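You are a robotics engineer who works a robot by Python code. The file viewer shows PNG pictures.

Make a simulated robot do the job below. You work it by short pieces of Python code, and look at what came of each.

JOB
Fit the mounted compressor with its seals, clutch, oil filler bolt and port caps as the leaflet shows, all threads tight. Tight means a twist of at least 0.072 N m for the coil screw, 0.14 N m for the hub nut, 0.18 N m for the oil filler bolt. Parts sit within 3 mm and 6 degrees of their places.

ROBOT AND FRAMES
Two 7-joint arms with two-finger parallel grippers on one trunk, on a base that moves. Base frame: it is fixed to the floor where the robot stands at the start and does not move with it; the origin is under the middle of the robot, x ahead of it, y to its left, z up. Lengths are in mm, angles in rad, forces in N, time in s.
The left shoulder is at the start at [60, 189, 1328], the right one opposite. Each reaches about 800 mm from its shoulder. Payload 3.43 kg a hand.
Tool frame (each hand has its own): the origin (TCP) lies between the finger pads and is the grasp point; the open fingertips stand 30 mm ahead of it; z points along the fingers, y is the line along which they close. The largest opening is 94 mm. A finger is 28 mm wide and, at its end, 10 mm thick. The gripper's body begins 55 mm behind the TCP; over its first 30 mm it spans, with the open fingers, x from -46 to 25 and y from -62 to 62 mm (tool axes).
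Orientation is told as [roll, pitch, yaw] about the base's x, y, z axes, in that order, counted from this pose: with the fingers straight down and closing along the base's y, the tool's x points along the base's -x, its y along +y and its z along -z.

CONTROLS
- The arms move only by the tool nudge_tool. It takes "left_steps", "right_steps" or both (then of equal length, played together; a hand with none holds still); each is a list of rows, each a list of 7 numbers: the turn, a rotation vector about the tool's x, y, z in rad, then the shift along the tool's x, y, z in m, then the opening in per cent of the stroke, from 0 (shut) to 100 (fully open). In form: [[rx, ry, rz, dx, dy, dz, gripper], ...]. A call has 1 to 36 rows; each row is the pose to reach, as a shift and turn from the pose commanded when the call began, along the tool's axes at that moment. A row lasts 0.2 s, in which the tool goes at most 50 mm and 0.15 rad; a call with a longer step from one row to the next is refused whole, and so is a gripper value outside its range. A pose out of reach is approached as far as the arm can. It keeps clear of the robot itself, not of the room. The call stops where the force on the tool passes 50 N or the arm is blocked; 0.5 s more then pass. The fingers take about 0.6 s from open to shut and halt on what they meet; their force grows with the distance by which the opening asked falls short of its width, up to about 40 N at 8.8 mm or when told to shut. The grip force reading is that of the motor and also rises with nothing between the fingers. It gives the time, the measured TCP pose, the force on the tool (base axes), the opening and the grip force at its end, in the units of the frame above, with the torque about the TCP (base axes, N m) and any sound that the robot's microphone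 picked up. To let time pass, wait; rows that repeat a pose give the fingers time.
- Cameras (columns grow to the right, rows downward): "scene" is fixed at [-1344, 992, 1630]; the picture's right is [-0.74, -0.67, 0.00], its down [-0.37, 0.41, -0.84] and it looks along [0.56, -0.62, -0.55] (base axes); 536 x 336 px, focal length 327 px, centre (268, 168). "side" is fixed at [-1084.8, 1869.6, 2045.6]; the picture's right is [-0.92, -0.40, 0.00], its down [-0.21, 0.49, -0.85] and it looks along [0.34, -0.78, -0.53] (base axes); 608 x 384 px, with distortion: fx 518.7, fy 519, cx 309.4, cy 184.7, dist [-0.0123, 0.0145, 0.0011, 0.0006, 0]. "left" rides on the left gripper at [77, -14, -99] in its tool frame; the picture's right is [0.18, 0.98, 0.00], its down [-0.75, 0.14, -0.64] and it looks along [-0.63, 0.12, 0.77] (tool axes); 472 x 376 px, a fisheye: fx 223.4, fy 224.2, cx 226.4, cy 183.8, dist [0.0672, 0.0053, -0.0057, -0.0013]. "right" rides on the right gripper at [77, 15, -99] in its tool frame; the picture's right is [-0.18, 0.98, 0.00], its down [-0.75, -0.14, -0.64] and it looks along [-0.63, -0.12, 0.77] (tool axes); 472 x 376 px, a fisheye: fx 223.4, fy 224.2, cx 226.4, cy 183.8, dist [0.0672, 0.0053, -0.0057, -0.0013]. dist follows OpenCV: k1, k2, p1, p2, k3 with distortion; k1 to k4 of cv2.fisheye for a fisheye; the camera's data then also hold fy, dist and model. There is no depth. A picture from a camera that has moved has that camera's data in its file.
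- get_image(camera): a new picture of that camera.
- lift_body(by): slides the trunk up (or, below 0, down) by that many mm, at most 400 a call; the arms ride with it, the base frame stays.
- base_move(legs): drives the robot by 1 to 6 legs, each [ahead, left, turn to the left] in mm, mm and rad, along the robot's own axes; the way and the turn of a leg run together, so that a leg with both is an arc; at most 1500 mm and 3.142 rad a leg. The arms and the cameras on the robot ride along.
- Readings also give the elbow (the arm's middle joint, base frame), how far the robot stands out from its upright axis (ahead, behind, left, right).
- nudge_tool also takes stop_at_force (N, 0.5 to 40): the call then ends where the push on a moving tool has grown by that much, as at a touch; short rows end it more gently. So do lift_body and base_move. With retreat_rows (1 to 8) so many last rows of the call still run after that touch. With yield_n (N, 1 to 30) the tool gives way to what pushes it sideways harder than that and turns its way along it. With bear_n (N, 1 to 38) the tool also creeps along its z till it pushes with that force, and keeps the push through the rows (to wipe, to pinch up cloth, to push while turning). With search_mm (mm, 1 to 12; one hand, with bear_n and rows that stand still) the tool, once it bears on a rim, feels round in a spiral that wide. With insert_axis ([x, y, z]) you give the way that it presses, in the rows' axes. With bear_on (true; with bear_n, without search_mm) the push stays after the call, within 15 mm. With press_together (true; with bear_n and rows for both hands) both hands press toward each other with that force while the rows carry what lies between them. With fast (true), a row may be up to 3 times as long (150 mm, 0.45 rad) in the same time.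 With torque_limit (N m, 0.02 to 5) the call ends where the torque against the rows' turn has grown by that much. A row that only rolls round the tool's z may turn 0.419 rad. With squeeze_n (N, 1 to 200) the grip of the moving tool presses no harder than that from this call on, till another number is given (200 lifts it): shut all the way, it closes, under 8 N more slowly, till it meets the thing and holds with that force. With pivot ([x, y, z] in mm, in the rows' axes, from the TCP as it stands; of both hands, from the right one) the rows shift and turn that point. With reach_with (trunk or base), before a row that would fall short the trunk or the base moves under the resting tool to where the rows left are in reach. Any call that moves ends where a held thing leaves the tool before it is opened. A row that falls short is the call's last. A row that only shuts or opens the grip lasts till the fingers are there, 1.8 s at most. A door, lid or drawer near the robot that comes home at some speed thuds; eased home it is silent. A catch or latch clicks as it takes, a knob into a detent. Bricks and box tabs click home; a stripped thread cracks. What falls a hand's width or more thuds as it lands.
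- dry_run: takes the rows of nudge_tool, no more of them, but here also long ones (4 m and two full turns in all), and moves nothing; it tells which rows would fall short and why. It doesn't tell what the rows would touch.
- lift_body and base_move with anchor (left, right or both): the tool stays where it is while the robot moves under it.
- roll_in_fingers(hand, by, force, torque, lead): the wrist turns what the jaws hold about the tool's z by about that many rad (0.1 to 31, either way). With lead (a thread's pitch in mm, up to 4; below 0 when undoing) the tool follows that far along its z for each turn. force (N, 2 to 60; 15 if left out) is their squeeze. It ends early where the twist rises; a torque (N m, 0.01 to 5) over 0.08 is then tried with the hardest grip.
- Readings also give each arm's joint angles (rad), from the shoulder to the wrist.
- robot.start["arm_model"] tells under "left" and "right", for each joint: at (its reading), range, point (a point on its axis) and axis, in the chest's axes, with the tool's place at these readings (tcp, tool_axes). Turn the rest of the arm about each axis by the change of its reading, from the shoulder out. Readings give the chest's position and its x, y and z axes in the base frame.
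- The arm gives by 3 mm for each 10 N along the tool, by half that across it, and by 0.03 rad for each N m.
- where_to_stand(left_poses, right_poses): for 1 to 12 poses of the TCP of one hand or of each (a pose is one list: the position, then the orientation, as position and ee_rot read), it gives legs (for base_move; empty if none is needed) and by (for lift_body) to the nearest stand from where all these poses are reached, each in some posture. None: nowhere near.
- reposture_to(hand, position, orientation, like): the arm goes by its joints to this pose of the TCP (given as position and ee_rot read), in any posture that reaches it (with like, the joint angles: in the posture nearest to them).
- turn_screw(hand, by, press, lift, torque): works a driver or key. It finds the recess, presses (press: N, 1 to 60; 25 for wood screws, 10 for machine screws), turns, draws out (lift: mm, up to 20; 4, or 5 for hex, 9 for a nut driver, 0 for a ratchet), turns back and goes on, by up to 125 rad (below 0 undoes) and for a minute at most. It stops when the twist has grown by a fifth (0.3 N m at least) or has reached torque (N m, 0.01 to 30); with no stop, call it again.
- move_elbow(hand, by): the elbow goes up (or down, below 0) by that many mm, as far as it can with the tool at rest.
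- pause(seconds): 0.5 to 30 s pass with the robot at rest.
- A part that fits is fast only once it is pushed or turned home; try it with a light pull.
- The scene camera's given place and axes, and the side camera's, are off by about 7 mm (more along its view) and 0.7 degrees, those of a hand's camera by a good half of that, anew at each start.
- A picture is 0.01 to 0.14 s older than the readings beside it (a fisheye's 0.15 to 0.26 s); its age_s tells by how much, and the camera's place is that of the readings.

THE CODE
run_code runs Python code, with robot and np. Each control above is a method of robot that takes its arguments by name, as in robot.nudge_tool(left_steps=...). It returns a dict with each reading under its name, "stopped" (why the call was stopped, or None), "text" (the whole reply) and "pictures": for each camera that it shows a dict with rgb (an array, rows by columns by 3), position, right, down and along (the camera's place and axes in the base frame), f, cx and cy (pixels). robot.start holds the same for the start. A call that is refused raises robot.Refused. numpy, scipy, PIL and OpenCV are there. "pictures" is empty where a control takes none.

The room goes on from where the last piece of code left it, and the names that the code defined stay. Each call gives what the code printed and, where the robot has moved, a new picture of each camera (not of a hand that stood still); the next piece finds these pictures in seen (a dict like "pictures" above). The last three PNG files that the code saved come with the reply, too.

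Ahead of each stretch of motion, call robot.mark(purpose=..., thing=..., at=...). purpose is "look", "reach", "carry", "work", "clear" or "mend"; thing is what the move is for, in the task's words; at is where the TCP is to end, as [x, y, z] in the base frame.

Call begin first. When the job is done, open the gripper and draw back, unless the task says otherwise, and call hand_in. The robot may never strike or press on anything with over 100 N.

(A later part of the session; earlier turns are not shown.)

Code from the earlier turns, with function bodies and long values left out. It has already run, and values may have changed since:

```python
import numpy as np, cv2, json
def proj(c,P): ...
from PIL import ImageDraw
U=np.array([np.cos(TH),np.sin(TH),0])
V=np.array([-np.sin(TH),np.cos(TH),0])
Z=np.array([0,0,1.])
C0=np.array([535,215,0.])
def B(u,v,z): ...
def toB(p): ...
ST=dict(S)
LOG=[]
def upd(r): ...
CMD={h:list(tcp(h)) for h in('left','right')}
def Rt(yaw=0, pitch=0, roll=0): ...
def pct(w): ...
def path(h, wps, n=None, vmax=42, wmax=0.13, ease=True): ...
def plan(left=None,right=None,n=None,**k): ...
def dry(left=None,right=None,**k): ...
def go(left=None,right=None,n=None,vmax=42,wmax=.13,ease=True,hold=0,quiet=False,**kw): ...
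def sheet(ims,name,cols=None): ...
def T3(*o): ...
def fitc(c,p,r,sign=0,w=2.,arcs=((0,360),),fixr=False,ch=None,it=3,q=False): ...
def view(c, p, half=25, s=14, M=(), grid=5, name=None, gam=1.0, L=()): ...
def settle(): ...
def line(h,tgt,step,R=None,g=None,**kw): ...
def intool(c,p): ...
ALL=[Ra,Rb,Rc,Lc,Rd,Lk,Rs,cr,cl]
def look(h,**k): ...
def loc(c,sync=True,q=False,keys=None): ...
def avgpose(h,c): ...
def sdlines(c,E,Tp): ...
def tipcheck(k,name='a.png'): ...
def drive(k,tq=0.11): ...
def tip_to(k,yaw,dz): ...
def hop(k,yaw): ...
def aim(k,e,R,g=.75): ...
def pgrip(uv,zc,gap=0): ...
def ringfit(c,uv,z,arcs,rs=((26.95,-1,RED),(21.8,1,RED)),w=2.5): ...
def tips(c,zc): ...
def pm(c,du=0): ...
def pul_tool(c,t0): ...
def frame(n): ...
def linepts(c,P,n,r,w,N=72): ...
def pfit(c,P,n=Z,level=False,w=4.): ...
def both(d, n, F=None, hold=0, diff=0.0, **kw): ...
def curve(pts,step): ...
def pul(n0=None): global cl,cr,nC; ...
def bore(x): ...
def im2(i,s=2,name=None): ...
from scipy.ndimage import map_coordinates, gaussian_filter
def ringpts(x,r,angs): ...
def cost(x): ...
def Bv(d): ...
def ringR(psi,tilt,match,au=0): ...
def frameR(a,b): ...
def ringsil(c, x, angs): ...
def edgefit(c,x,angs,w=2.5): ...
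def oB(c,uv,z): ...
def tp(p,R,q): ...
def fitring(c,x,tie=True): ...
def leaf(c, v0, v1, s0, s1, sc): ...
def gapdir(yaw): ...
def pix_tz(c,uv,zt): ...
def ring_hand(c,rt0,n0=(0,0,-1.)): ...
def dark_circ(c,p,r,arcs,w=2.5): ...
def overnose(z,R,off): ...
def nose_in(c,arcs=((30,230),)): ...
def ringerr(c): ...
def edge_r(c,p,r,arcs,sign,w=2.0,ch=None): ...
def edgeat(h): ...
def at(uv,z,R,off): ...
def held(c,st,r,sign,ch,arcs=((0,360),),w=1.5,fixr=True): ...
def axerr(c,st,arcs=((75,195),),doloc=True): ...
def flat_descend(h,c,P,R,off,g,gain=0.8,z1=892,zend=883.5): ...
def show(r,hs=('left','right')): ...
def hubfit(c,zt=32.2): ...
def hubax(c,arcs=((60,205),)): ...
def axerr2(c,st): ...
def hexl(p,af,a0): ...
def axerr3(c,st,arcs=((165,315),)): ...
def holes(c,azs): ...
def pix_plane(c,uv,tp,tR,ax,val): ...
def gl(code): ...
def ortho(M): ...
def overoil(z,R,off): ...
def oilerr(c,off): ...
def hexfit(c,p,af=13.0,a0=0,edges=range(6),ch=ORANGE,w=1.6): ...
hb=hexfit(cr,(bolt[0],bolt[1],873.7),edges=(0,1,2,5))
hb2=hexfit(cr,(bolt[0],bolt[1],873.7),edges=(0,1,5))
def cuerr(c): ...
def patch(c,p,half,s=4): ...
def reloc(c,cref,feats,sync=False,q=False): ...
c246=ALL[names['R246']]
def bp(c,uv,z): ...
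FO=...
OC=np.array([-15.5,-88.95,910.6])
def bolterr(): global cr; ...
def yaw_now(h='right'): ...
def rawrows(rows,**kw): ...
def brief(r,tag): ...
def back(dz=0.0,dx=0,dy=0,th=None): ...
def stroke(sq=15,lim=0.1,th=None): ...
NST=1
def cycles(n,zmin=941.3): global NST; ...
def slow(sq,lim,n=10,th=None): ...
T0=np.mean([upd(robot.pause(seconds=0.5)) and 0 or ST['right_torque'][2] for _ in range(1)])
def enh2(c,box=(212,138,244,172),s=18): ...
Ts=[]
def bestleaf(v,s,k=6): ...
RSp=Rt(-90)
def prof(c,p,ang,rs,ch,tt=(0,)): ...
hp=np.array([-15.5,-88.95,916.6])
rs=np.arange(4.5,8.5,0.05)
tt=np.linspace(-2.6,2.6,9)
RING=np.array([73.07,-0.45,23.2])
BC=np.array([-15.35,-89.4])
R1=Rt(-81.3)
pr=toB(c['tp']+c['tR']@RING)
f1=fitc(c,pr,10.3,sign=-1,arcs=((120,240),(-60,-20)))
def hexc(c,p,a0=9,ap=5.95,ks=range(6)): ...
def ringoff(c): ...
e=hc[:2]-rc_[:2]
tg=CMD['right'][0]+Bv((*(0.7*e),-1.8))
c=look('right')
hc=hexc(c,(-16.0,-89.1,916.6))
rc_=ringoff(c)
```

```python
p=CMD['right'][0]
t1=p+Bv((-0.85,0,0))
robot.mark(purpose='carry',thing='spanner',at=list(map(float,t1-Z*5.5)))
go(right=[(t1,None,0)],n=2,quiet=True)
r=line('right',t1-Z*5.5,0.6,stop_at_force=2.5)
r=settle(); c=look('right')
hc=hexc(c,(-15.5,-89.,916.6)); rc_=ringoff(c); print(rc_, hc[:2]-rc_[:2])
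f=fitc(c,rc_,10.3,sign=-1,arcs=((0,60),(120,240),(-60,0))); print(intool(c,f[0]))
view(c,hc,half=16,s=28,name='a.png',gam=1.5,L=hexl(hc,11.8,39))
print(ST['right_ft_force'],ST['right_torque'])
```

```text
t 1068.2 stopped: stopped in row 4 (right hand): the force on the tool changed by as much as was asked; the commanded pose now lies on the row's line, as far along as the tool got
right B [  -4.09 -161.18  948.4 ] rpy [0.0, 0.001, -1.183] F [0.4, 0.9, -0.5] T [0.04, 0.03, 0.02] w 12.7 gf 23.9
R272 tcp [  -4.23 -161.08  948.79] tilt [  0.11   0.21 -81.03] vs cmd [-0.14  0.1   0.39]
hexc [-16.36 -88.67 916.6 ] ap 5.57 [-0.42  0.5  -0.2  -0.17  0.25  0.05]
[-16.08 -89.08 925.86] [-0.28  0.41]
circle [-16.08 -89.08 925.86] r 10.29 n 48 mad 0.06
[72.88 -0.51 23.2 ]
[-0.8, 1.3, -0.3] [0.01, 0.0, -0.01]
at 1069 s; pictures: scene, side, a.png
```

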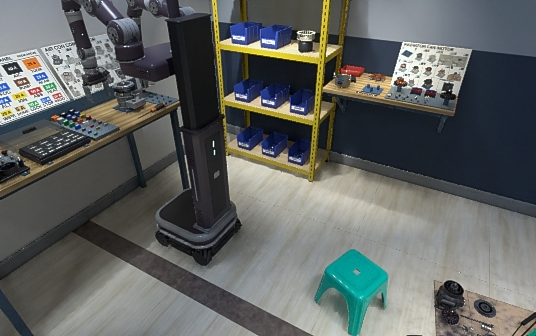

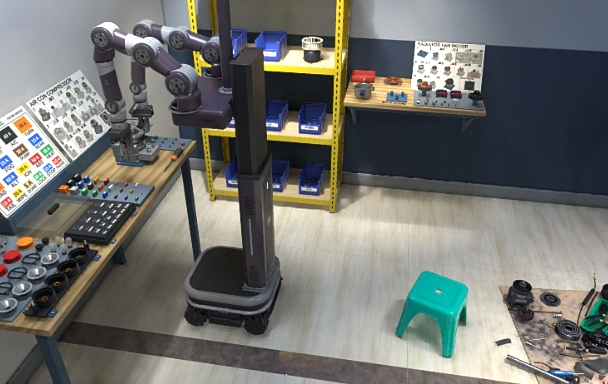

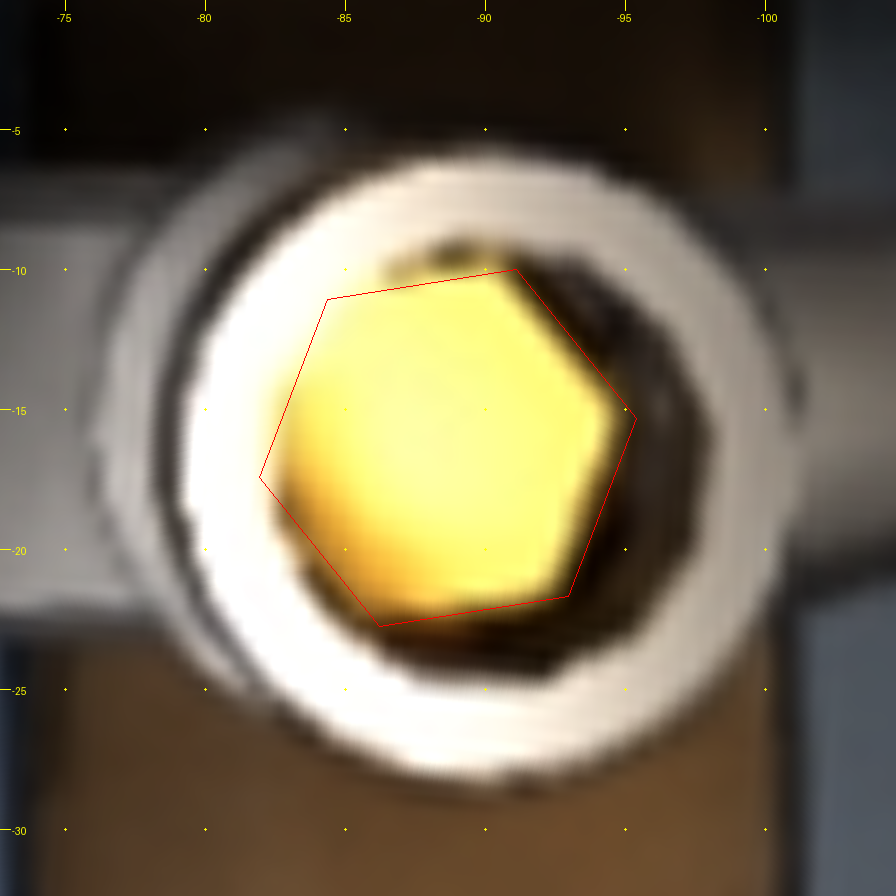

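```python
def hexc(c,p,a0=9,ap=5.97,ks=range(6),q=False):
    p=np.array(p,float)
    for it in range(3):
        A=[];b=[]
        for k in ks:
            an=a0+60*k; e=prof(c,p,an,np.arange(ap-1.3,ap+1.0,.05),(0,1,0),np.linspace(-2,2,7))
            A.append([np.cos(np.radians(an)),np.sin(np.radians(an))]); b.append(np.median(e)-ap)
        A=np.array(A);b=np.array(b); x=np.linalg.lstsq(A,b,rcond=None)[0]; p[:2]+=x[:2]
    if not q: print('hexc',np.round(p,2),np.round(A@x-b,2))
    return p
hc=hexc(c,(-16,-88.2,916.6),ks=(3,4,5)); e=hc[:2]-rc_[:2]; print(e)
p=CMD['right'][0]; t1=p+Bv((*(0.85*e),0.2))
robot.mark(purpose='carry',thing='spanner',at=list(map(float,t1-Z*5.5)))
go(right=[(t1,None,0)],n=2,quiet=True)
r=line('right',t1-Z*5.5,0.6,stop_at_force=2.5)
r=settle(); c=look('right')
hc=hexc(c,(-15.8,-88.6,916.6),ks=(3,4,5)); rc_=ringoff(c); print(rc_, hc[:2]-rc_[:2])
f=fitc(c,rc_,10.3,sign=-1,arcs=((0,60),(120,240),(-60,0))); print(intool(c,f[0]))
view(c,hc,half=16,s=28,name='a.png',gam=1.5,L=hexl(hc,11.94,39))
print(ST['right_ft_force'],ST['right_torque'])
```

```text
hexc [-16.25 -88.03 916.6 ] [ 0. -0.  0.]
[-0.17  1.04]
t 1070.5 stopped: stopped in row 3 (right hand): the force on the tool changed by as much as was asked; the commanded pose now lies on the row's line, as far along as the tool got
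right B [  -3.11 -160.08  949.  ] rpy [0.0, 0.001, -1.183] F [-0.7, 0.3, -0.3] T [0.01, 0.03, -0.03] w 12.7 gf 23.7
R273 tcp [  -4.45 -160.84  947.89] tilt [  0.11   0.21 -81.08] vs cmd [-1.34 -0.76 -1.11]
hexc [-16.74 -88.87 916.6 ] [-0.03  0.03 -0.03]
[-16.22 -88.83 924.96] [-0.52 -0.03]
circle [-16.24 -88.85 924.96] r 10.31 n 48 mad 0.05
[72.86 -0.53 23.2 ]
[-0.8, 0.8, 0.0] [-0.03, -0.01, 0.0]
at 1071 s; pictures: scene, side, a.png
```

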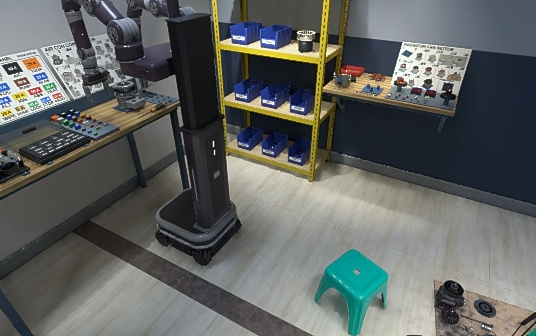

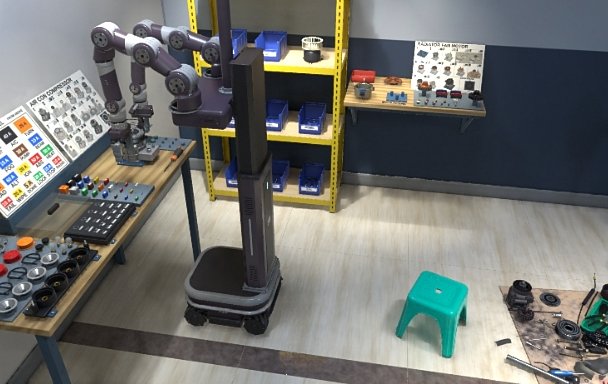

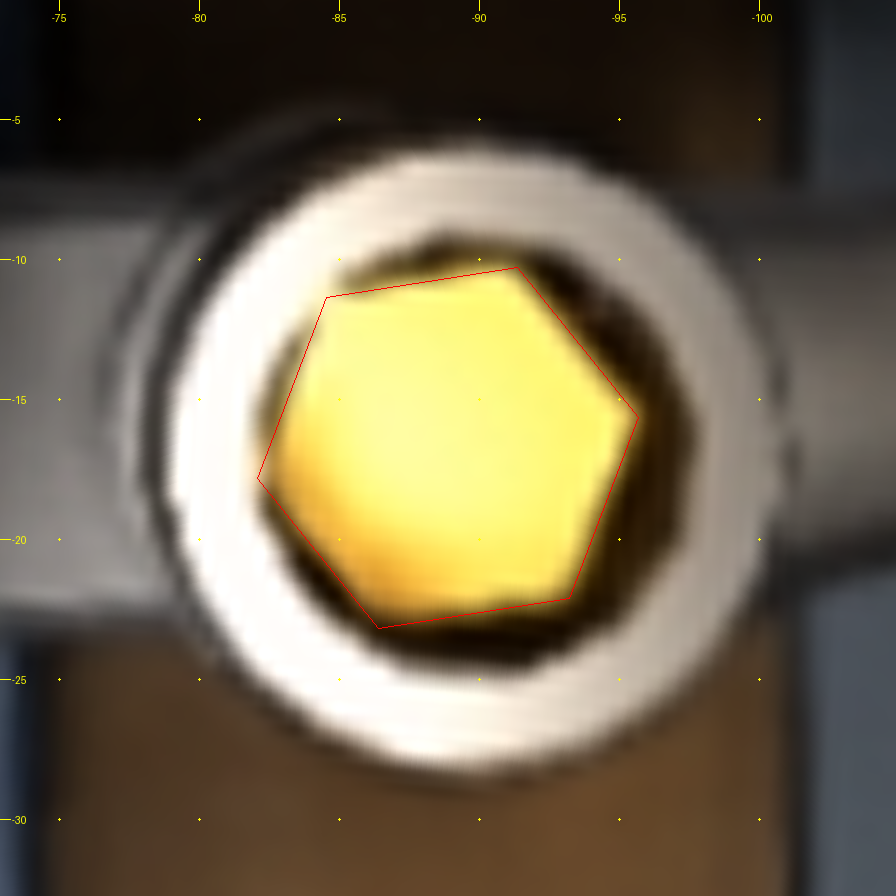

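```python
e=hc[:2]-rc_[:2]
p=CMD['right'][0]; t1=p+Bv((*(0.9*e),-0.5))
robot.mark(purpose='carry',thing='spanner',at=list(map(float,t1-Z*5)))
r=go(right=[(t1,None,0)],n=2,quiet=True,hold=1); brief(r,'slide')
r=line('right',t1-Z*5,0.5,stop_at_force=4)
r=settle(); c=look('right')
hc=hexc(c,(-16.2,-88.8,916.6),ks=(3,4,5)); rc_=ringoff(c); print(rc_, hc[:2]-rc_[:2])
f=fitc(c,rc_,10.3,sign=-1,arcs=((0,60),(120,240),(-60,0))); print(intool(c,f[0]))
view(c,hc,half=16,s=28,name='a.png',gam=1.5,L=hexl(hc,11.94,39))
print(ST['right_ft_force'],ST['right_torque'])
```

```text
slide t 1071.7 p [  -3.  -160.5  949. ] yaw -81.1 F [-0.1, 0.1, -0.4] Tz 0.02 w 12.7 gf 23.6  
t 1073.5 stopped: stopped in row 6 (right hand): the force on the tool changed by as much as was asked; the commanded pose now lies on the row's line, as far along as the tool got
right B [  -5.41 -162.    947.6 ] rpy [0.001, 0.007, -1.183] F [0.0, 0.2, -1.7] T [0.0, 0.03, 0.01] w 12.7 gf 23.5
R274 tcp [  -5.66 -161.33  946.72] tilt [  0.25   0.01 -81.17] vs cmd [-0.24  0.67 -0.88]
hexc [-15.96 -89.23 916.6 ] [-0.07  0.07 -0.07]
[-17.22 -89.57 923.53] [1.26 0.34]
circle [-17.32 -89.65 923.53] r 10.38 n 48 mad 0.04
[72.61 -0.62 23.2 ]
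[0.6, -0.4, -0.7] [0.04, 0.03, -0.02]
at 1074 s; pictures: scene, side, a.png
```

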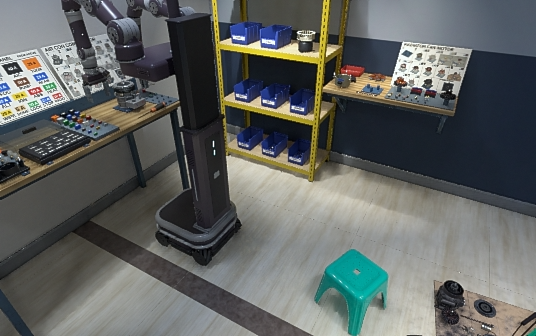

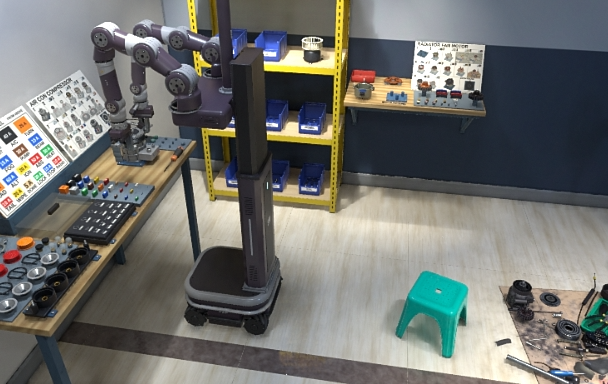

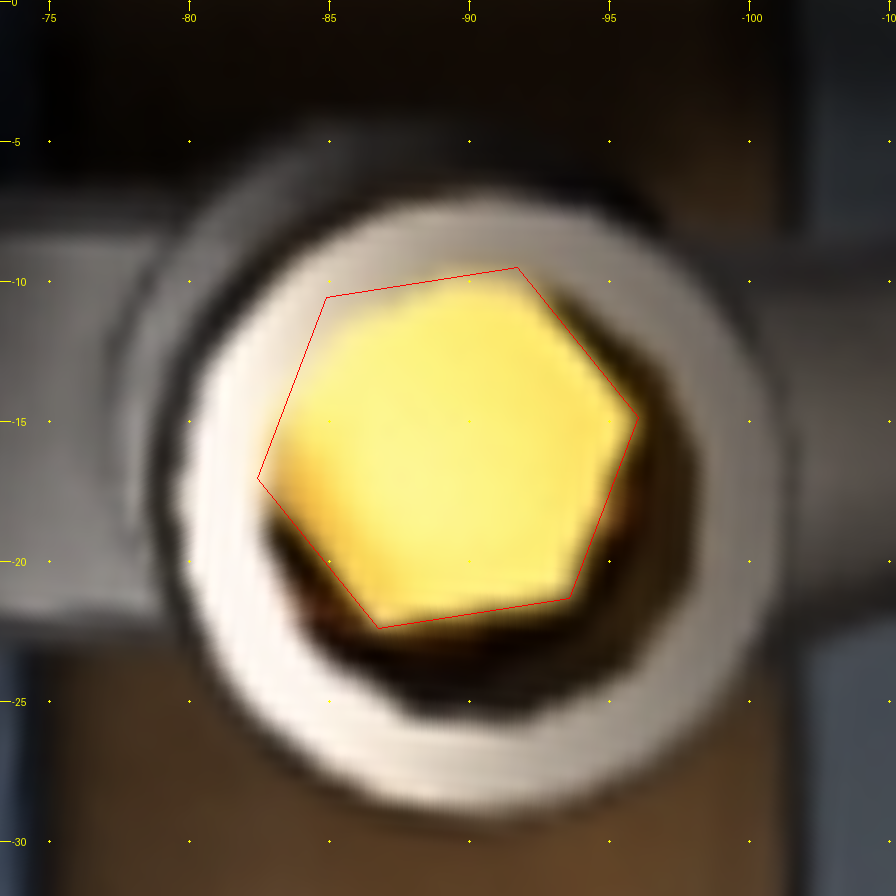

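```python
for r in LOG:
    if r['time']>880 and 'right_position' in r:
        p=toB(np.array(r['right_position'],float))
        if r['right_grip_force']>3 and r['time']<1045: print(r['time'],np.round(p,1),'yaw %.0f'%(np.degrees(r['right_ee_rot'][2])-13.3),r['right_grip_width'],r['right_grip_force'],r['right_torque'][2])
print(open('printed.txt').read()[-300:])
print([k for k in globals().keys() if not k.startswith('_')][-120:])
```

```text
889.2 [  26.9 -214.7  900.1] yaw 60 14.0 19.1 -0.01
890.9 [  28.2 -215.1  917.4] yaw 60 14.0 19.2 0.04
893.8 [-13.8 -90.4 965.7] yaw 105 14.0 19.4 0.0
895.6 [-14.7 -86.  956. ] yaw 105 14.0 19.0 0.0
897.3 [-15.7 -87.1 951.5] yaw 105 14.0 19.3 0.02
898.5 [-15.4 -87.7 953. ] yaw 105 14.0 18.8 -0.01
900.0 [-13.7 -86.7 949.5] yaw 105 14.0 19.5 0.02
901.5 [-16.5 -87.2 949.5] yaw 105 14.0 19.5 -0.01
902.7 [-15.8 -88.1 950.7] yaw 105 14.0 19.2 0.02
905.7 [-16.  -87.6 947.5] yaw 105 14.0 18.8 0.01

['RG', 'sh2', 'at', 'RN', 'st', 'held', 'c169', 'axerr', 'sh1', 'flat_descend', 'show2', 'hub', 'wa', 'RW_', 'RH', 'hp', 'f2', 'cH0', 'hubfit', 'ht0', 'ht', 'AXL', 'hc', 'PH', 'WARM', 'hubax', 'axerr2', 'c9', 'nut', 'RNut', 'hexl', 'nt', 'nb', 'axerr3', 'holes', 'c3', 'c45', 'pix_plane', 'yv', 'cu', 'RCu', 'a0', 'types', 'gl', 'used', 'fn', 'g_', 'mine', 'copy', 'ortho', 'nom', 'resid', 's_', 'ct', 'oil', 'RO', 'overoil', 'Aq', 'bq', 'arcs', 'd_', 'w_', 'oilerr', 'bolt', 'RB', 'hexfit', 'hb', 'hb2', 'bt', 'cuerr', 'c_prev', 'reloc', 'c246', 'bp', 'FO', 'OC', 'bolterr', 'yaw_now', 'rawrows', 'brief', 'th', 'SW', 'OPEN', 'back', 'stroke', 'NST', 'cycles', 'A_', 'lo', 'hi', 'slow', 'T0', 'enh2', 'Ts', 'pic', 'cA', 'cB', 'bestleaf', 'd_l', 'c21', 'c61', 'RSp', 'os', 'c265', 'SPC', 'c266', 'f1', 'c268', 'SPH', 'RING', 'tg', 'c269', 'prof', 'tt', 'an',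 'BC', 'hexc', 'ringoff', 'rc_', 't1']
at 1074 s; pictures: none, as the robot has not moved
```

```python
print(Ts, T0, NST)
for r in LOG:
    if 780<r['time']<1045 and 'right_position' in r:
        p=toB(np.array(r['right_position'],float))
        print(r['time'],np.round(p,1),'yaw %.0f'%(np.degrees(r['right_ee_rot'][2])-13.3),r['right_grip_width'],r['right_grip_force'],r['right_torque'][2], (r['stopped'] or '')[:150])
print(hb,hb2)
```

```text
[None, None, None, None, None, None] -0.01 31
861.3 [ -16.9   -4.3 1053.1] yaw 40 24.5 0.1 0.0 
864.5 [   4.2 -132.9  902.6] yaw -10 24.5 0.1 -0.02 
866.2 [   6.9 -132.1  893.5] yaw -10 23.2 0.1 0.01 
868.6 [   5.  -131.3  885.8] yaw -10 23.2 0.0 0.0 stopped in row 9 (right hand): the force on the tool changed by as much as was asked; the commanded pose now lies on the row's line, as far along as t
870.6 [   4.8 -130.8  886.2] yaw -10 14.4 8.7 -0.02 
874.6 [-14.6 -93.9 948.4] yaw 80 14.3 11.7 -0.02 
876.2 [-15.3 -94.8 943.6] yaw 80 14.3 11.4 0.01 
878.5 [-15.3 -94.7 941. ] yaw 80 14.3 11.8 -0.01 stopped in row 6 (right hand): the force on the tool changed by as much as was asked; the commanded pose now lies on the row's line, as far along as t
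879.8 [-16.3 -93.  942.6] yaw 80 14.3 11.5 0.0 
880.6 [-16.2 -93.4 942.7] yaw 80 22.2 0.2 0.02 
881.7 [-16.2 -95.1 953.9] yaw 80 22.2 0.2 0.03 
885.2 [  25.5 -217.1  913.7] yaw 60 22.2 0.0 0.03 
886.5 [  27.5 -215.9  906.6] yaw 60 20.9 0.1 -0.03 
887.6 [  27.8 -214.8  899.1] yaw 60 20.9 0.1 -0.04 
889.2 [  26.9 -214.7  900.1] yaw 60 14.0 19.1 -0.01 
890.9 [  28.2 -215.1  917.4] yaw 60 14.0 19.2 0.04 
893.8 [-13.8 -90.4 965.7] yaw 105 14.0 19.4 0.0 
895.6 [-14.7 -86.  956. ] yaw 105 14.0 19.0 0.0 
897.3 [-15.7 -87.1 951.5] yaw 105 14.0 19.3 0.02 
898.5 [-15.4 -87.7 953. ] yaw 105 14.0 18.8 -0.01 
900.0 [-13.7 -86.7 949.5] yaw 105 14.0 19.5 0.02 stopped in row 5 (right hand): the force on the tool changed by as much as was asked; the commanded pose now lies on the row's line, as far along as t
901.5 [-16.5 -87.2 949.5] yaw 105 14.0 19.5 -0.01 
902.7 [-15.8 -88.1 950.7] yaw 105 14.0 19.2 0.02 
905.7 [-16.  -87.6 947.5] yaw 105 14.0 18.8 0.01 stopped in row 10 (right hand): the force on the tool changed by as much as was asked; the commanded pose now lies on the row's line, as far along as 
[  27.67 -216.34  873.7 ] [  27.06 -215.46  873.7 ]
at 1074 s; pictures: none, as the robot has not moved
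```

```python
p=CMD['right'][0]; R1=CMD['right'][1]
tg=B(-156.0,-8.9,888)
W=[(p+Z*9,R1,0),(B(-40,-164,962),Rt(-87),0),(B(-95,-162,962),RSp,0),(B(-145,-128,956),RSp,0),(B(-155.5,-50,928),RSp,0),(tg+Z*10-V*3,RSp,0),(tg,RSp,0)]
robot.mark(purpose='carry',thing='spanner',at=list(map(float,B(-156.0,-8.9,881.5))))
r=go(right=W,n=20)
settle(); c=look('right'); loc(c)
f=fitc(c,toB(c['tp']+c['tR']@RING),10.3,sign=-1); im2(-1,2,'a.png')
```

```text
right meas-target [0.31 0.59 0.3 ]
t 1079.0 stopped: None
right B [-155.69   -8.31  888.3 ] rpy [-0.002, -0.004, -1.335] F [-0.2, 0.5, -0.4] T [-0.03, 0.01, -0.01] w 12.7 gf 23.1
R275 tcp [-156.22   -8.69  889.18] tilt [ -0.07  -0.05 -89.96] vs cmd [-0.22  0.21  1.18]
loc ['portL', 'psL'] d [ 1.14 -0.27 -0.26] px 0.18 tcp [-155.08   -8.96  888.92]
circle [-155.77   63.65  865.62] r 10.39 n 72 mad 0.07
at 1079 s; pictures: scene, right, side, a.png
```

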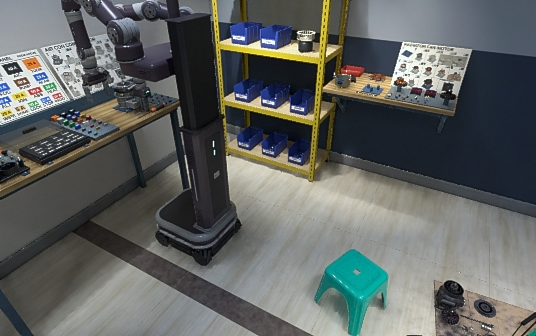

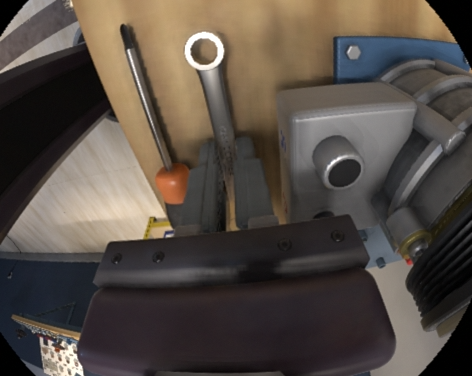

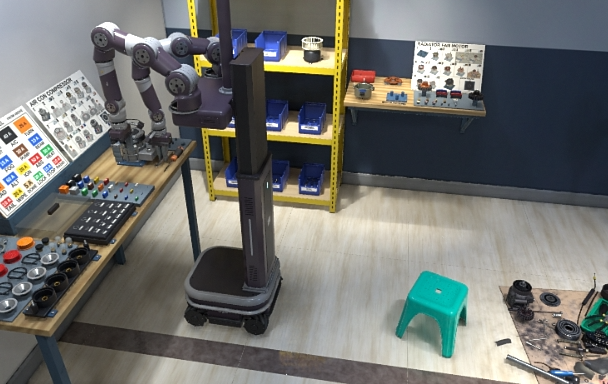

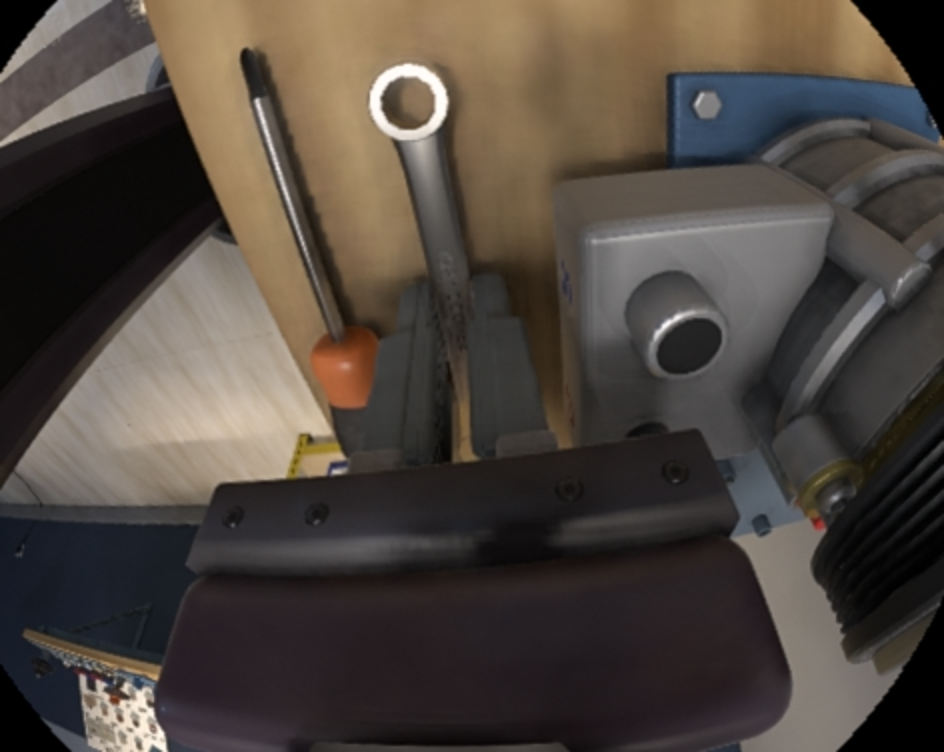

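```python
r=line('right',B(-155.8,-8.9,879.5),1.2,stop_at_force=2.5)
robot.mark(purpose='clear',thing='spanner',at=list(map(float,B(-155,-12,925))))
r=rawrows([[0,0,0,0,0,0,pct(20.5)]]); brief(r,'open')
p=CMD['right'][0]
RB2=Rt(104); tg=B(OC[0],OC[1],951)
W=[(p+Z*25,RSp,pct(20.5)),(B(-152,-35,975),Rt(-78),pct(20.5)),(B(-110,-112,998),Rt(-10),pct(20.5)),(B(-40,-135,980),Rt(72),pct(20.5)),(B(-17,-104,962),Rt(101),pct(20.5)),(tg,RB2,pct(20.5))]
dry(right=W,n=33)
```

```text
t 1081.0 stopped: stopped in row 5 (right hand): the force on the tool changed by as much as was asked; the commanded pose now lies on the row's line, as far along as the tool got
right B [-155.13   -8.13  883.4 ] rpy [-0.002, -0.004, -1.335] F [0.3, 0.4, -0.5] T [0.0, 0.02, 0.04] w 12.7 gf 23.6
open t 1081.6 p [-155.1   -7.9  883.8] yaw -89.8 F [0.2, -0.1, -0.6] Tz -0.02 w 20.8 gf 0.0  
33 rows; right hand would fall short: row 30, 31, 32, 33 (row 30: joint 7 at its end (1 is at the shoulder); short by 4.0 mm and 1.728 rad; another posture of the arm reaches the last pose; with reach_with the robot looks for a place from which the rows are in reach)
at 1082 s; pictures: scene, right, side
```

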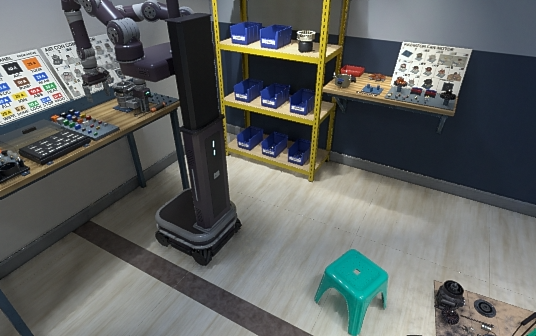

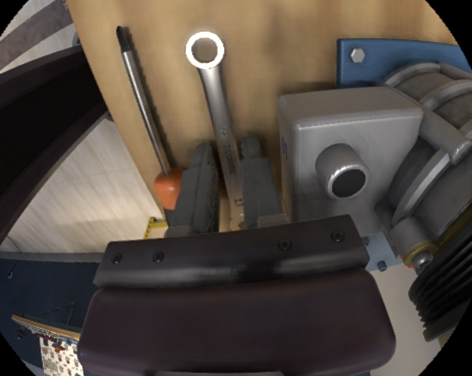

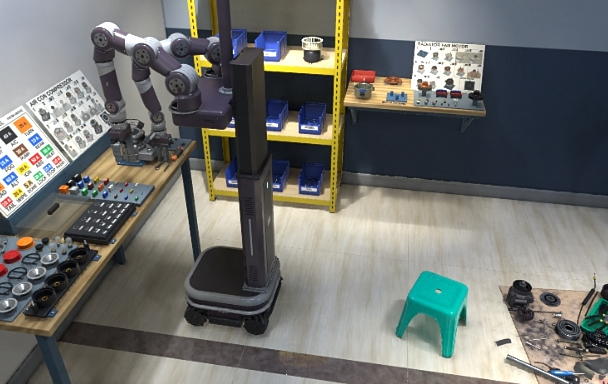

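```python
print(ST['right_joints'] if 'right_joints' in ST else [k for k in ST])
print(robot.start['arm_model']['right']['joints'][6] if 'joints' in robot.start['arm_model']['right'] else robot.start['arm_model']['right'])
c=look('right',sync=False); loc(c,sync=False); fitc(c,(-156,64,857.7),10.3,sign=-1)
```

```text
['stopped', 'text', 'time', 'left_position', 'left_ee_rot', 'left_ft_force', 'left_torque', 'left_grip_width', 'left_grip_force', 'left_joint angles', 'left_elbow', 'right_position', 'right_ee_rot', 'right_ft_force', 'right_torque', 'right_grip_width', 'right_grip_force', 'right_joint angles', 'right_elbow', 'trunk travel left (down, up)', 'robot x, y, heading', 'stands out', 'chest position', 'chest axes', 'pictures', 'arm_model', "left joints allow a turn about the tool's z of", "right joints allow a turn about the tool's z of", 'left_mean force', 'right_mean force', 'stopped in row 9 (right hand)', 'stopped in row 3 (right hand)', 'the right tool went since the first touch', 'stopped in row 4 (right hand)', 'stopped in row 9 (left hand)', 'stopped in row 6 (right hand)', 'stopped in row 7 (right hand)', 'turned', 'stopped in row 17 (right hand)', 'stopped in row 7 (left hand)', 'heard', 'stopped in row 10 (right hand)', 'left hand out of reach, approached as far as the arm can', 'stopped in row 11 (left hand)', 'stops so far', 'fingers rolled', 'strokes', 'stopped in row 5 (right hand)', 'stopped in row 2 (right hand)']
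{'at': [-0.33999, 0.09338, 0.24382, 2.14344, -0.00017, 0.66061, 0.33999], 'range': [[-2.25147, 2.25147], [-0.31416, 2.70526], [-0.45379, 1.65806], [0.03491, 2.56563], [-2.86234, 2.86234], [-2.00713, 0.95993], [-3.00197, 3.00197]], 'point': [[58.4, -189.6, -99.6], [58.3, -189.6, 0.4], [72.0, -184.8, 158.5], [152.2, -156.4, 296.9], [228.2, -129.6, 250.0], [334.8, -91.8, 105.0], [334.9, -91.8, 35.0]], 'axis': [[0.0013, 0.0006, -1.0], [-0.3334, 0.9428, 0.0001], [-0.3334, 0.9428, 0.0001], [-0.3334, 0.9428, 0.0001], [0.5797, 0.2051, -0.7886], [-0.3336, 0.9427, 0.0], [0.0016, 0.0006, -1.0]], 'slides': [False, False, False, False, False, False, False], 'tcp': [335.1, -91.7, -100.0], 'tool_axes': [[-1.0, -0.0001, -0.0016], [-0.0001, 1.0, 0.0006], [0.0016, 0.0006, -1.0]]}
R276 tcp [-155.     -8.97  882.94] tilt [ -0.17  -0.14 -89.91] vs cmd [ 0.09 -1.04 -0.86]
loc ['portL', 'psL'] d [0.32 0.63 0.4 ] px 0.12 tcp [-154.68   -8.34  883.34]
circle [-155.34   64.49  857.7 ] r 10.32 n 72 mad 0.08
at 1082 s; pictures: none, as the robot has not moved
```

```python
_path0=path
def path(h,wps,**k):
    rows,P_,R_,G_=_path0(h,wps,**k); prev=np.zeros(3)
    for r_ in rows:
        v=np.array(r_[:3]); n_=np.linalg.norm(v)
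        if n_>1e-6:
            alt=v*(1-2*np.pi/n_)
            if np.linalg.norm(alt-prev)<np.linalg.norm(v-prev): v=alt
        r_[:3]=list(map(float,v)); prev=v
    return rows,P_,R_,G_
print(ST['right_joint angles'],ST["right joints allow a turn about the tool's z of"])
dry(right=W,n=33)
pl=plan(right=W,n=33); rows=np.array(pl['right'][0]); print(np.round(np.abs(np.diff(rows[:,2])).max(),3), np.round(np.linalg.norm(np.diff(rows[:,3:6],axis=0),axis=1).max(),4))
```

```text
[-0.6, 1.316, 0.178, 1.852, 0.012, -0.201, 2.149] [0.873, -5.061]
33 rows; every row is in reach
0.11 0.04
at 1082 s; pictures: scene, side
```

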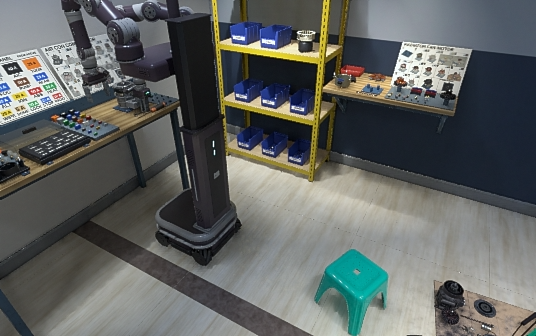

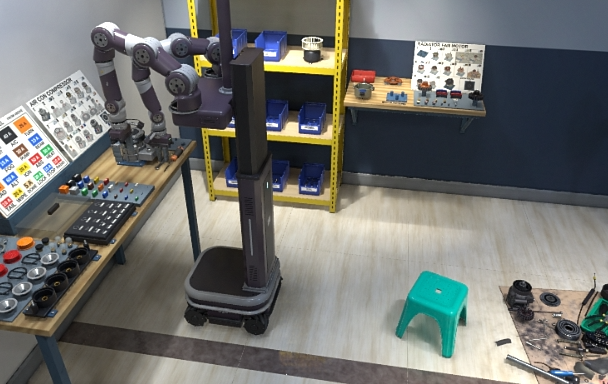

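```python
RB2=Rt(102); tg=B(OC[0],OC[1]-0.7,951)
W[-1]=(tg,RB2,pct(20.5)); W[-2]=(B(-17,-104,962),Rt(99),pct(20.5))
robot.mark(purpose='reach',thing='oil filler bolt',at=list(map(float,B(OC[0],OC[1],941.5))))
r=go(right=W,n=31)
settle(); c=look('right'); reloc(c,c246,FO,sync=True); im2(-1,2,'a.png')
hc=hexc(c,(OC[0],OC[1],916.6),ks=range(6))
view(c,(OC[0],OC[1],916.6),half=20,s=22,name='b.png',L=hexl((OC[0],OC[1],916.6),11.94,39))
```

```text
right meas-target [-0.98 -0.48  0.2 ]
t 1088.3 stopped: None
right B [-16.48 -90.13 951.2 ] rpy [-0.003, -0.002, 2.007] F [0.8, 0.1, -1.1] T [0.0, -0.01, 0.0] w 20.8 gf 0.1
R277 tcp [-15.16 -90.51 952.81] tilt [ -0.2   -0.19 101.52] vs cmd [ 0.34 -0.86  1.81]
reloc 9 d [-0.38 -0.99 -1.88] [-4.6  1.2  0.6] px 0.34 tcp [-15.75 -91.39 950.93]
hexc [-15.38 -89.05 916.6 ] [ 0.12 -0.99  0.79 -0.82 -0.06 -0.14]
at 1089 s; pictures: scene, right, side, a.png, b.png
```

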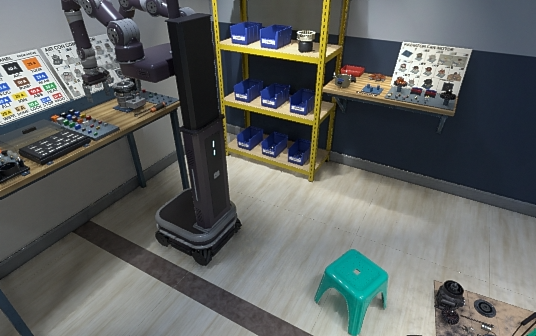

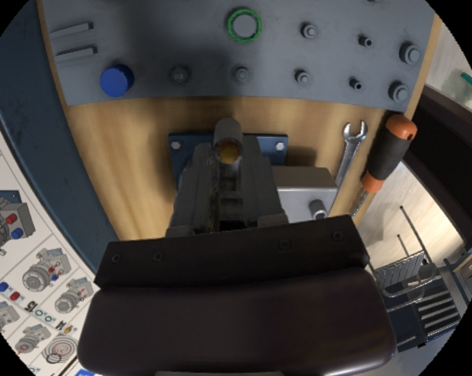

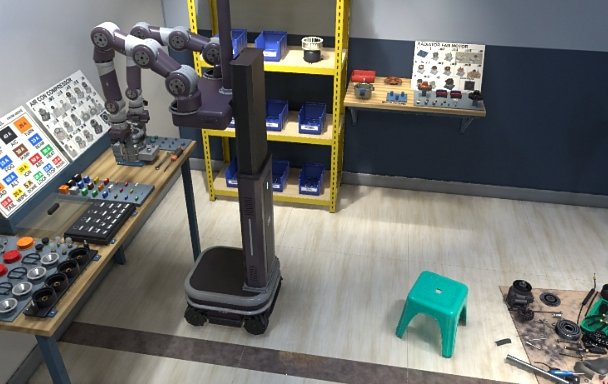

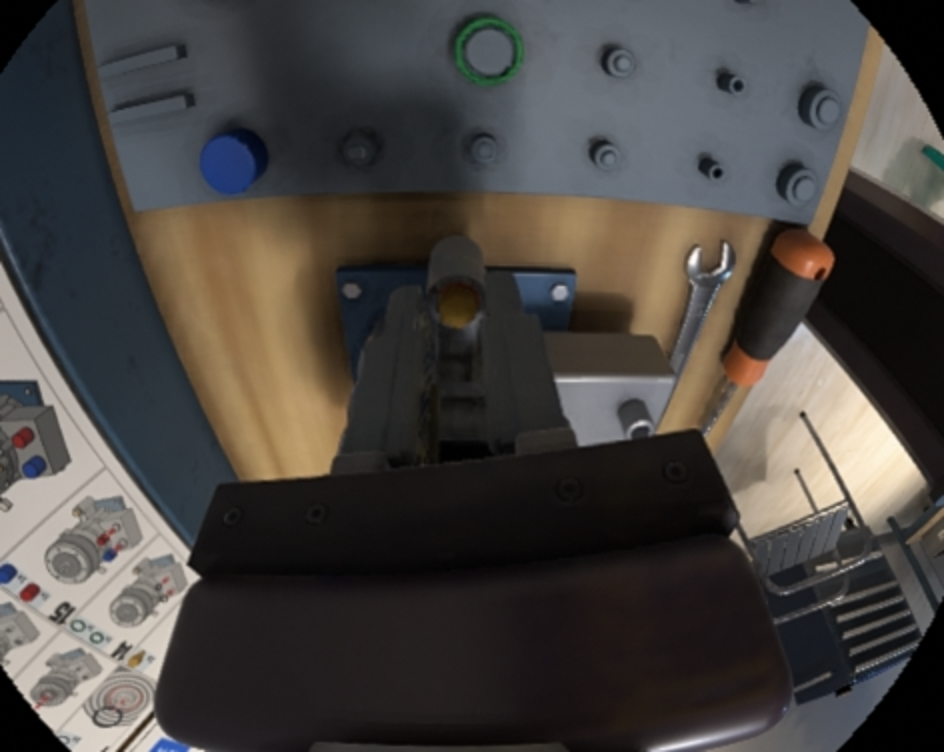

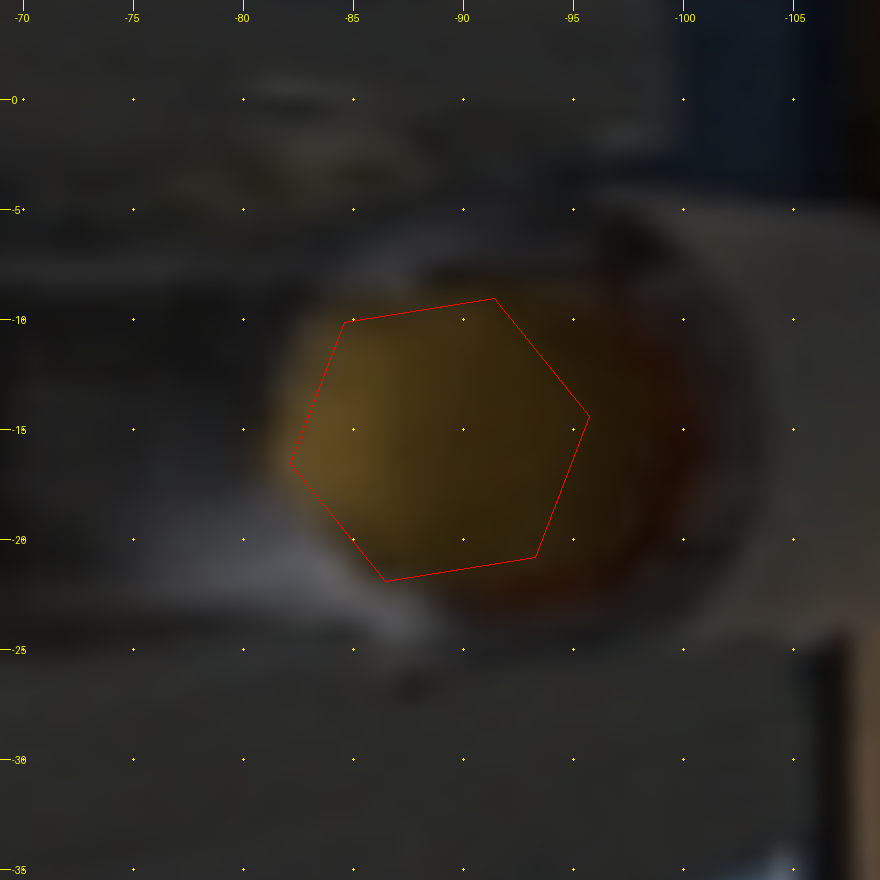

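```python
FO_old=list(FO); print([(np.round(p_,0),h_) for p_,h_ in FO])
FO=[f for f in FO if not(abs(f[0][0]+154)<12 and abs(f[0][1]+85)<15)]
reloc(c,c246,FO,sync=True)
tg=B(OC[0],OC[1],943.8); p=CMD['right'][0]; tg[:2]=p[:2]+0.8*(tg[:2]-p[:2])
robot.mark(purpose='reach',thing='oil filler bolt',at=list(map(float,tg)))
r=line('right',tg,1.5,stop_at_force=3)
r=settle(); print(r['text'])
c=look('right'); reloc(c,c246,FO,sync=True)
r=upd(robot.pause(seconds=1.0)); print(r['right_torque'],r['right_ft_force'],r.get('right_mean force'))
view(c,(OC[0],OC[1],917.3),half=20,s=22,name='b.png',gam=.6,L=hexl((OC[0],OC[1],917.3),11.94,39))
```

```text
[(array([ -26., -177.,  866.]), 13), (array([  82., -135.,  873.]), 14), (array([ 37., -64., 860.]), 7), (array([-69., -64., 860.]), 7), (array([-100.,  -35.,  924.]), 7), (array([-154.,  -86.,  854.]), 12), (array([ -78., -137.,  865.]), 8), (array([-185., -139.,  865.]), 10), (array([ 119., -162.,  864.]), 10)]
reloc 8 d [-0.36 -1.08 -1.93] [-3.5  1.4  0.2] px 0.09 tcp [-15.75 -91.47 950.88]
right meas-target [-2.2  -1.41 -2.  ]
t 1090.5 stopped: None
right B [-17.63 -90.68 941.8 ] rpy [-0.003, -0.003, 2.003] F [-0.9, 0.2, 0.3] T [0.01, -0.01, 0.03] w 20.8 gf 0.1
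time: 1091.0
left_position: [390.7, 399.9, 1021.5]
left_ee_rot: [0.001, -0.002, 0.232]
left_ft_force: [-0.1, 0.1, 0.2]
left_mean force: [-0.03, 0.02, 0.06]
left_torque: [-0.03, 0.01, 0.01]
left_grip_width: 94.0
left_grip_force: 0.0
left_joint angles: [0.033, 0.878, 0.115, 2.201, -0.002, -0.056, -0.023]
left_elbow: [364.1, 395.6, 1500.7]
right_position: [538.8, 122.8, 942.0]
right_ee_rot: [-0.003, -0.003, 2.003]
right_ft_force: [-0.2, -0.1, -0.1]
right_mean force: [0.14, 0.64, 0.0]
right_torque: [0.0, -0.02, 0.01]
right_grip_width: 20.8
right_grip_force: 0.1
right_joint angles: [-0.213, 1.225, 0.035, 1.723, 0.021, 0.152, -1.588]
right_elbow: [466.8, 85.4, 1409.8]
trunk travel left (down, up): [-913.0, 77.0]
robot x, y, heading: [86.1, 127.3, 0.222]
stands out: [494.0, 263.0, 263.0, 266.0]
chest position: [87.2, 128.5, 1341.6]
chest axes: [[0.9752, 0.2213, -0.0021], [-0.2213, 0.9752, -0.0004], [0.002, 0.0008, 1.0]]
stops so far: 2, the hardest at 65 N
R278 tcp [-15.03 -90.46 942.19] tilt [ -0.22  -0.17 101.55] vs cmd [ 0.4  -1.2  -1.61]
reloc 7 d [-1.81 -1.68 -0.91] [-6.  -2.3 -0.3] px 0.16 tcp [-17.18 -91.68 941.28]
[0.06, 0.01, 0.01] [-0.5, -0.6, 0.6] [-0.09, -0.22, -0.12]
at 1092 s; pictures: scene, right, side, b.png
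```

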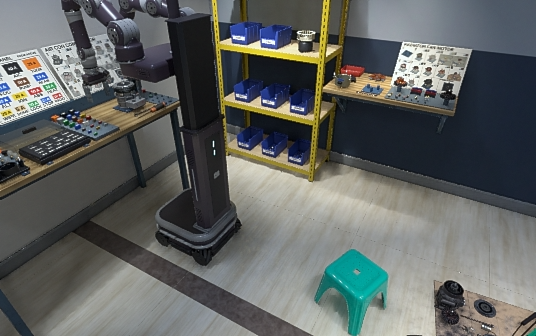

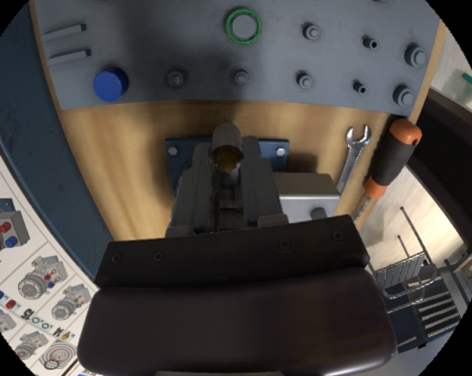

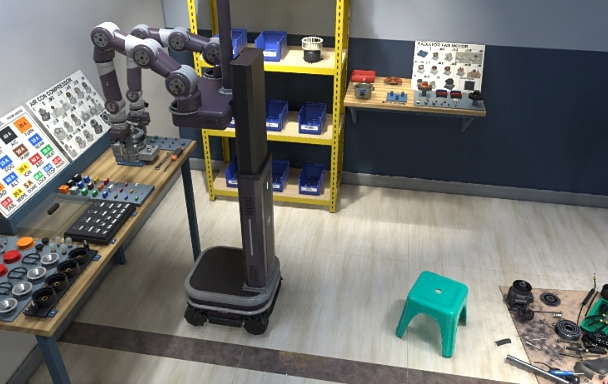

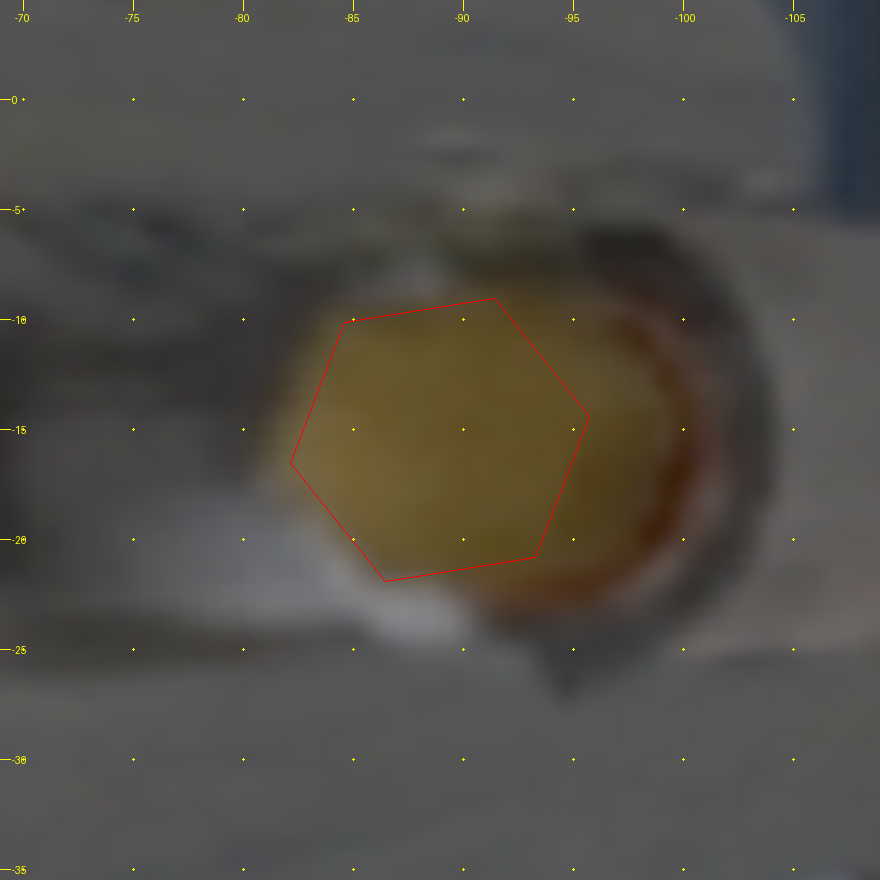

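```python
ims=[]
for i in (193,194,199,200,202,203,206,158,167,104,221):
    k=ALL[i]
    if i in (202,203,206): P_=k['tp']+k['tR']@np.array([0,0,27.])
    elif i==221: P_=B(OC[0],OC[1],914)
    else: P_=B(27.5,-216,870)
    uv=np.ravel(proj(k,P_)); x,y=int(uv[0]),int(uv[1])
    if 20<x<452 and 20<y<356: 
        I=enh2(k,box=(x-18,y-18,x+18,y+18),s=9); ImageDraw.Draw(I).text((4,4),str(i),fill=(255,255,0)); ims.append(I)
sheet(ims,'a.png',cols=4)
leaf(ALL[67],120,215,10,130,9).save('b.png')
```

```text
at 1092 s; pictures: a.png, b.png
```

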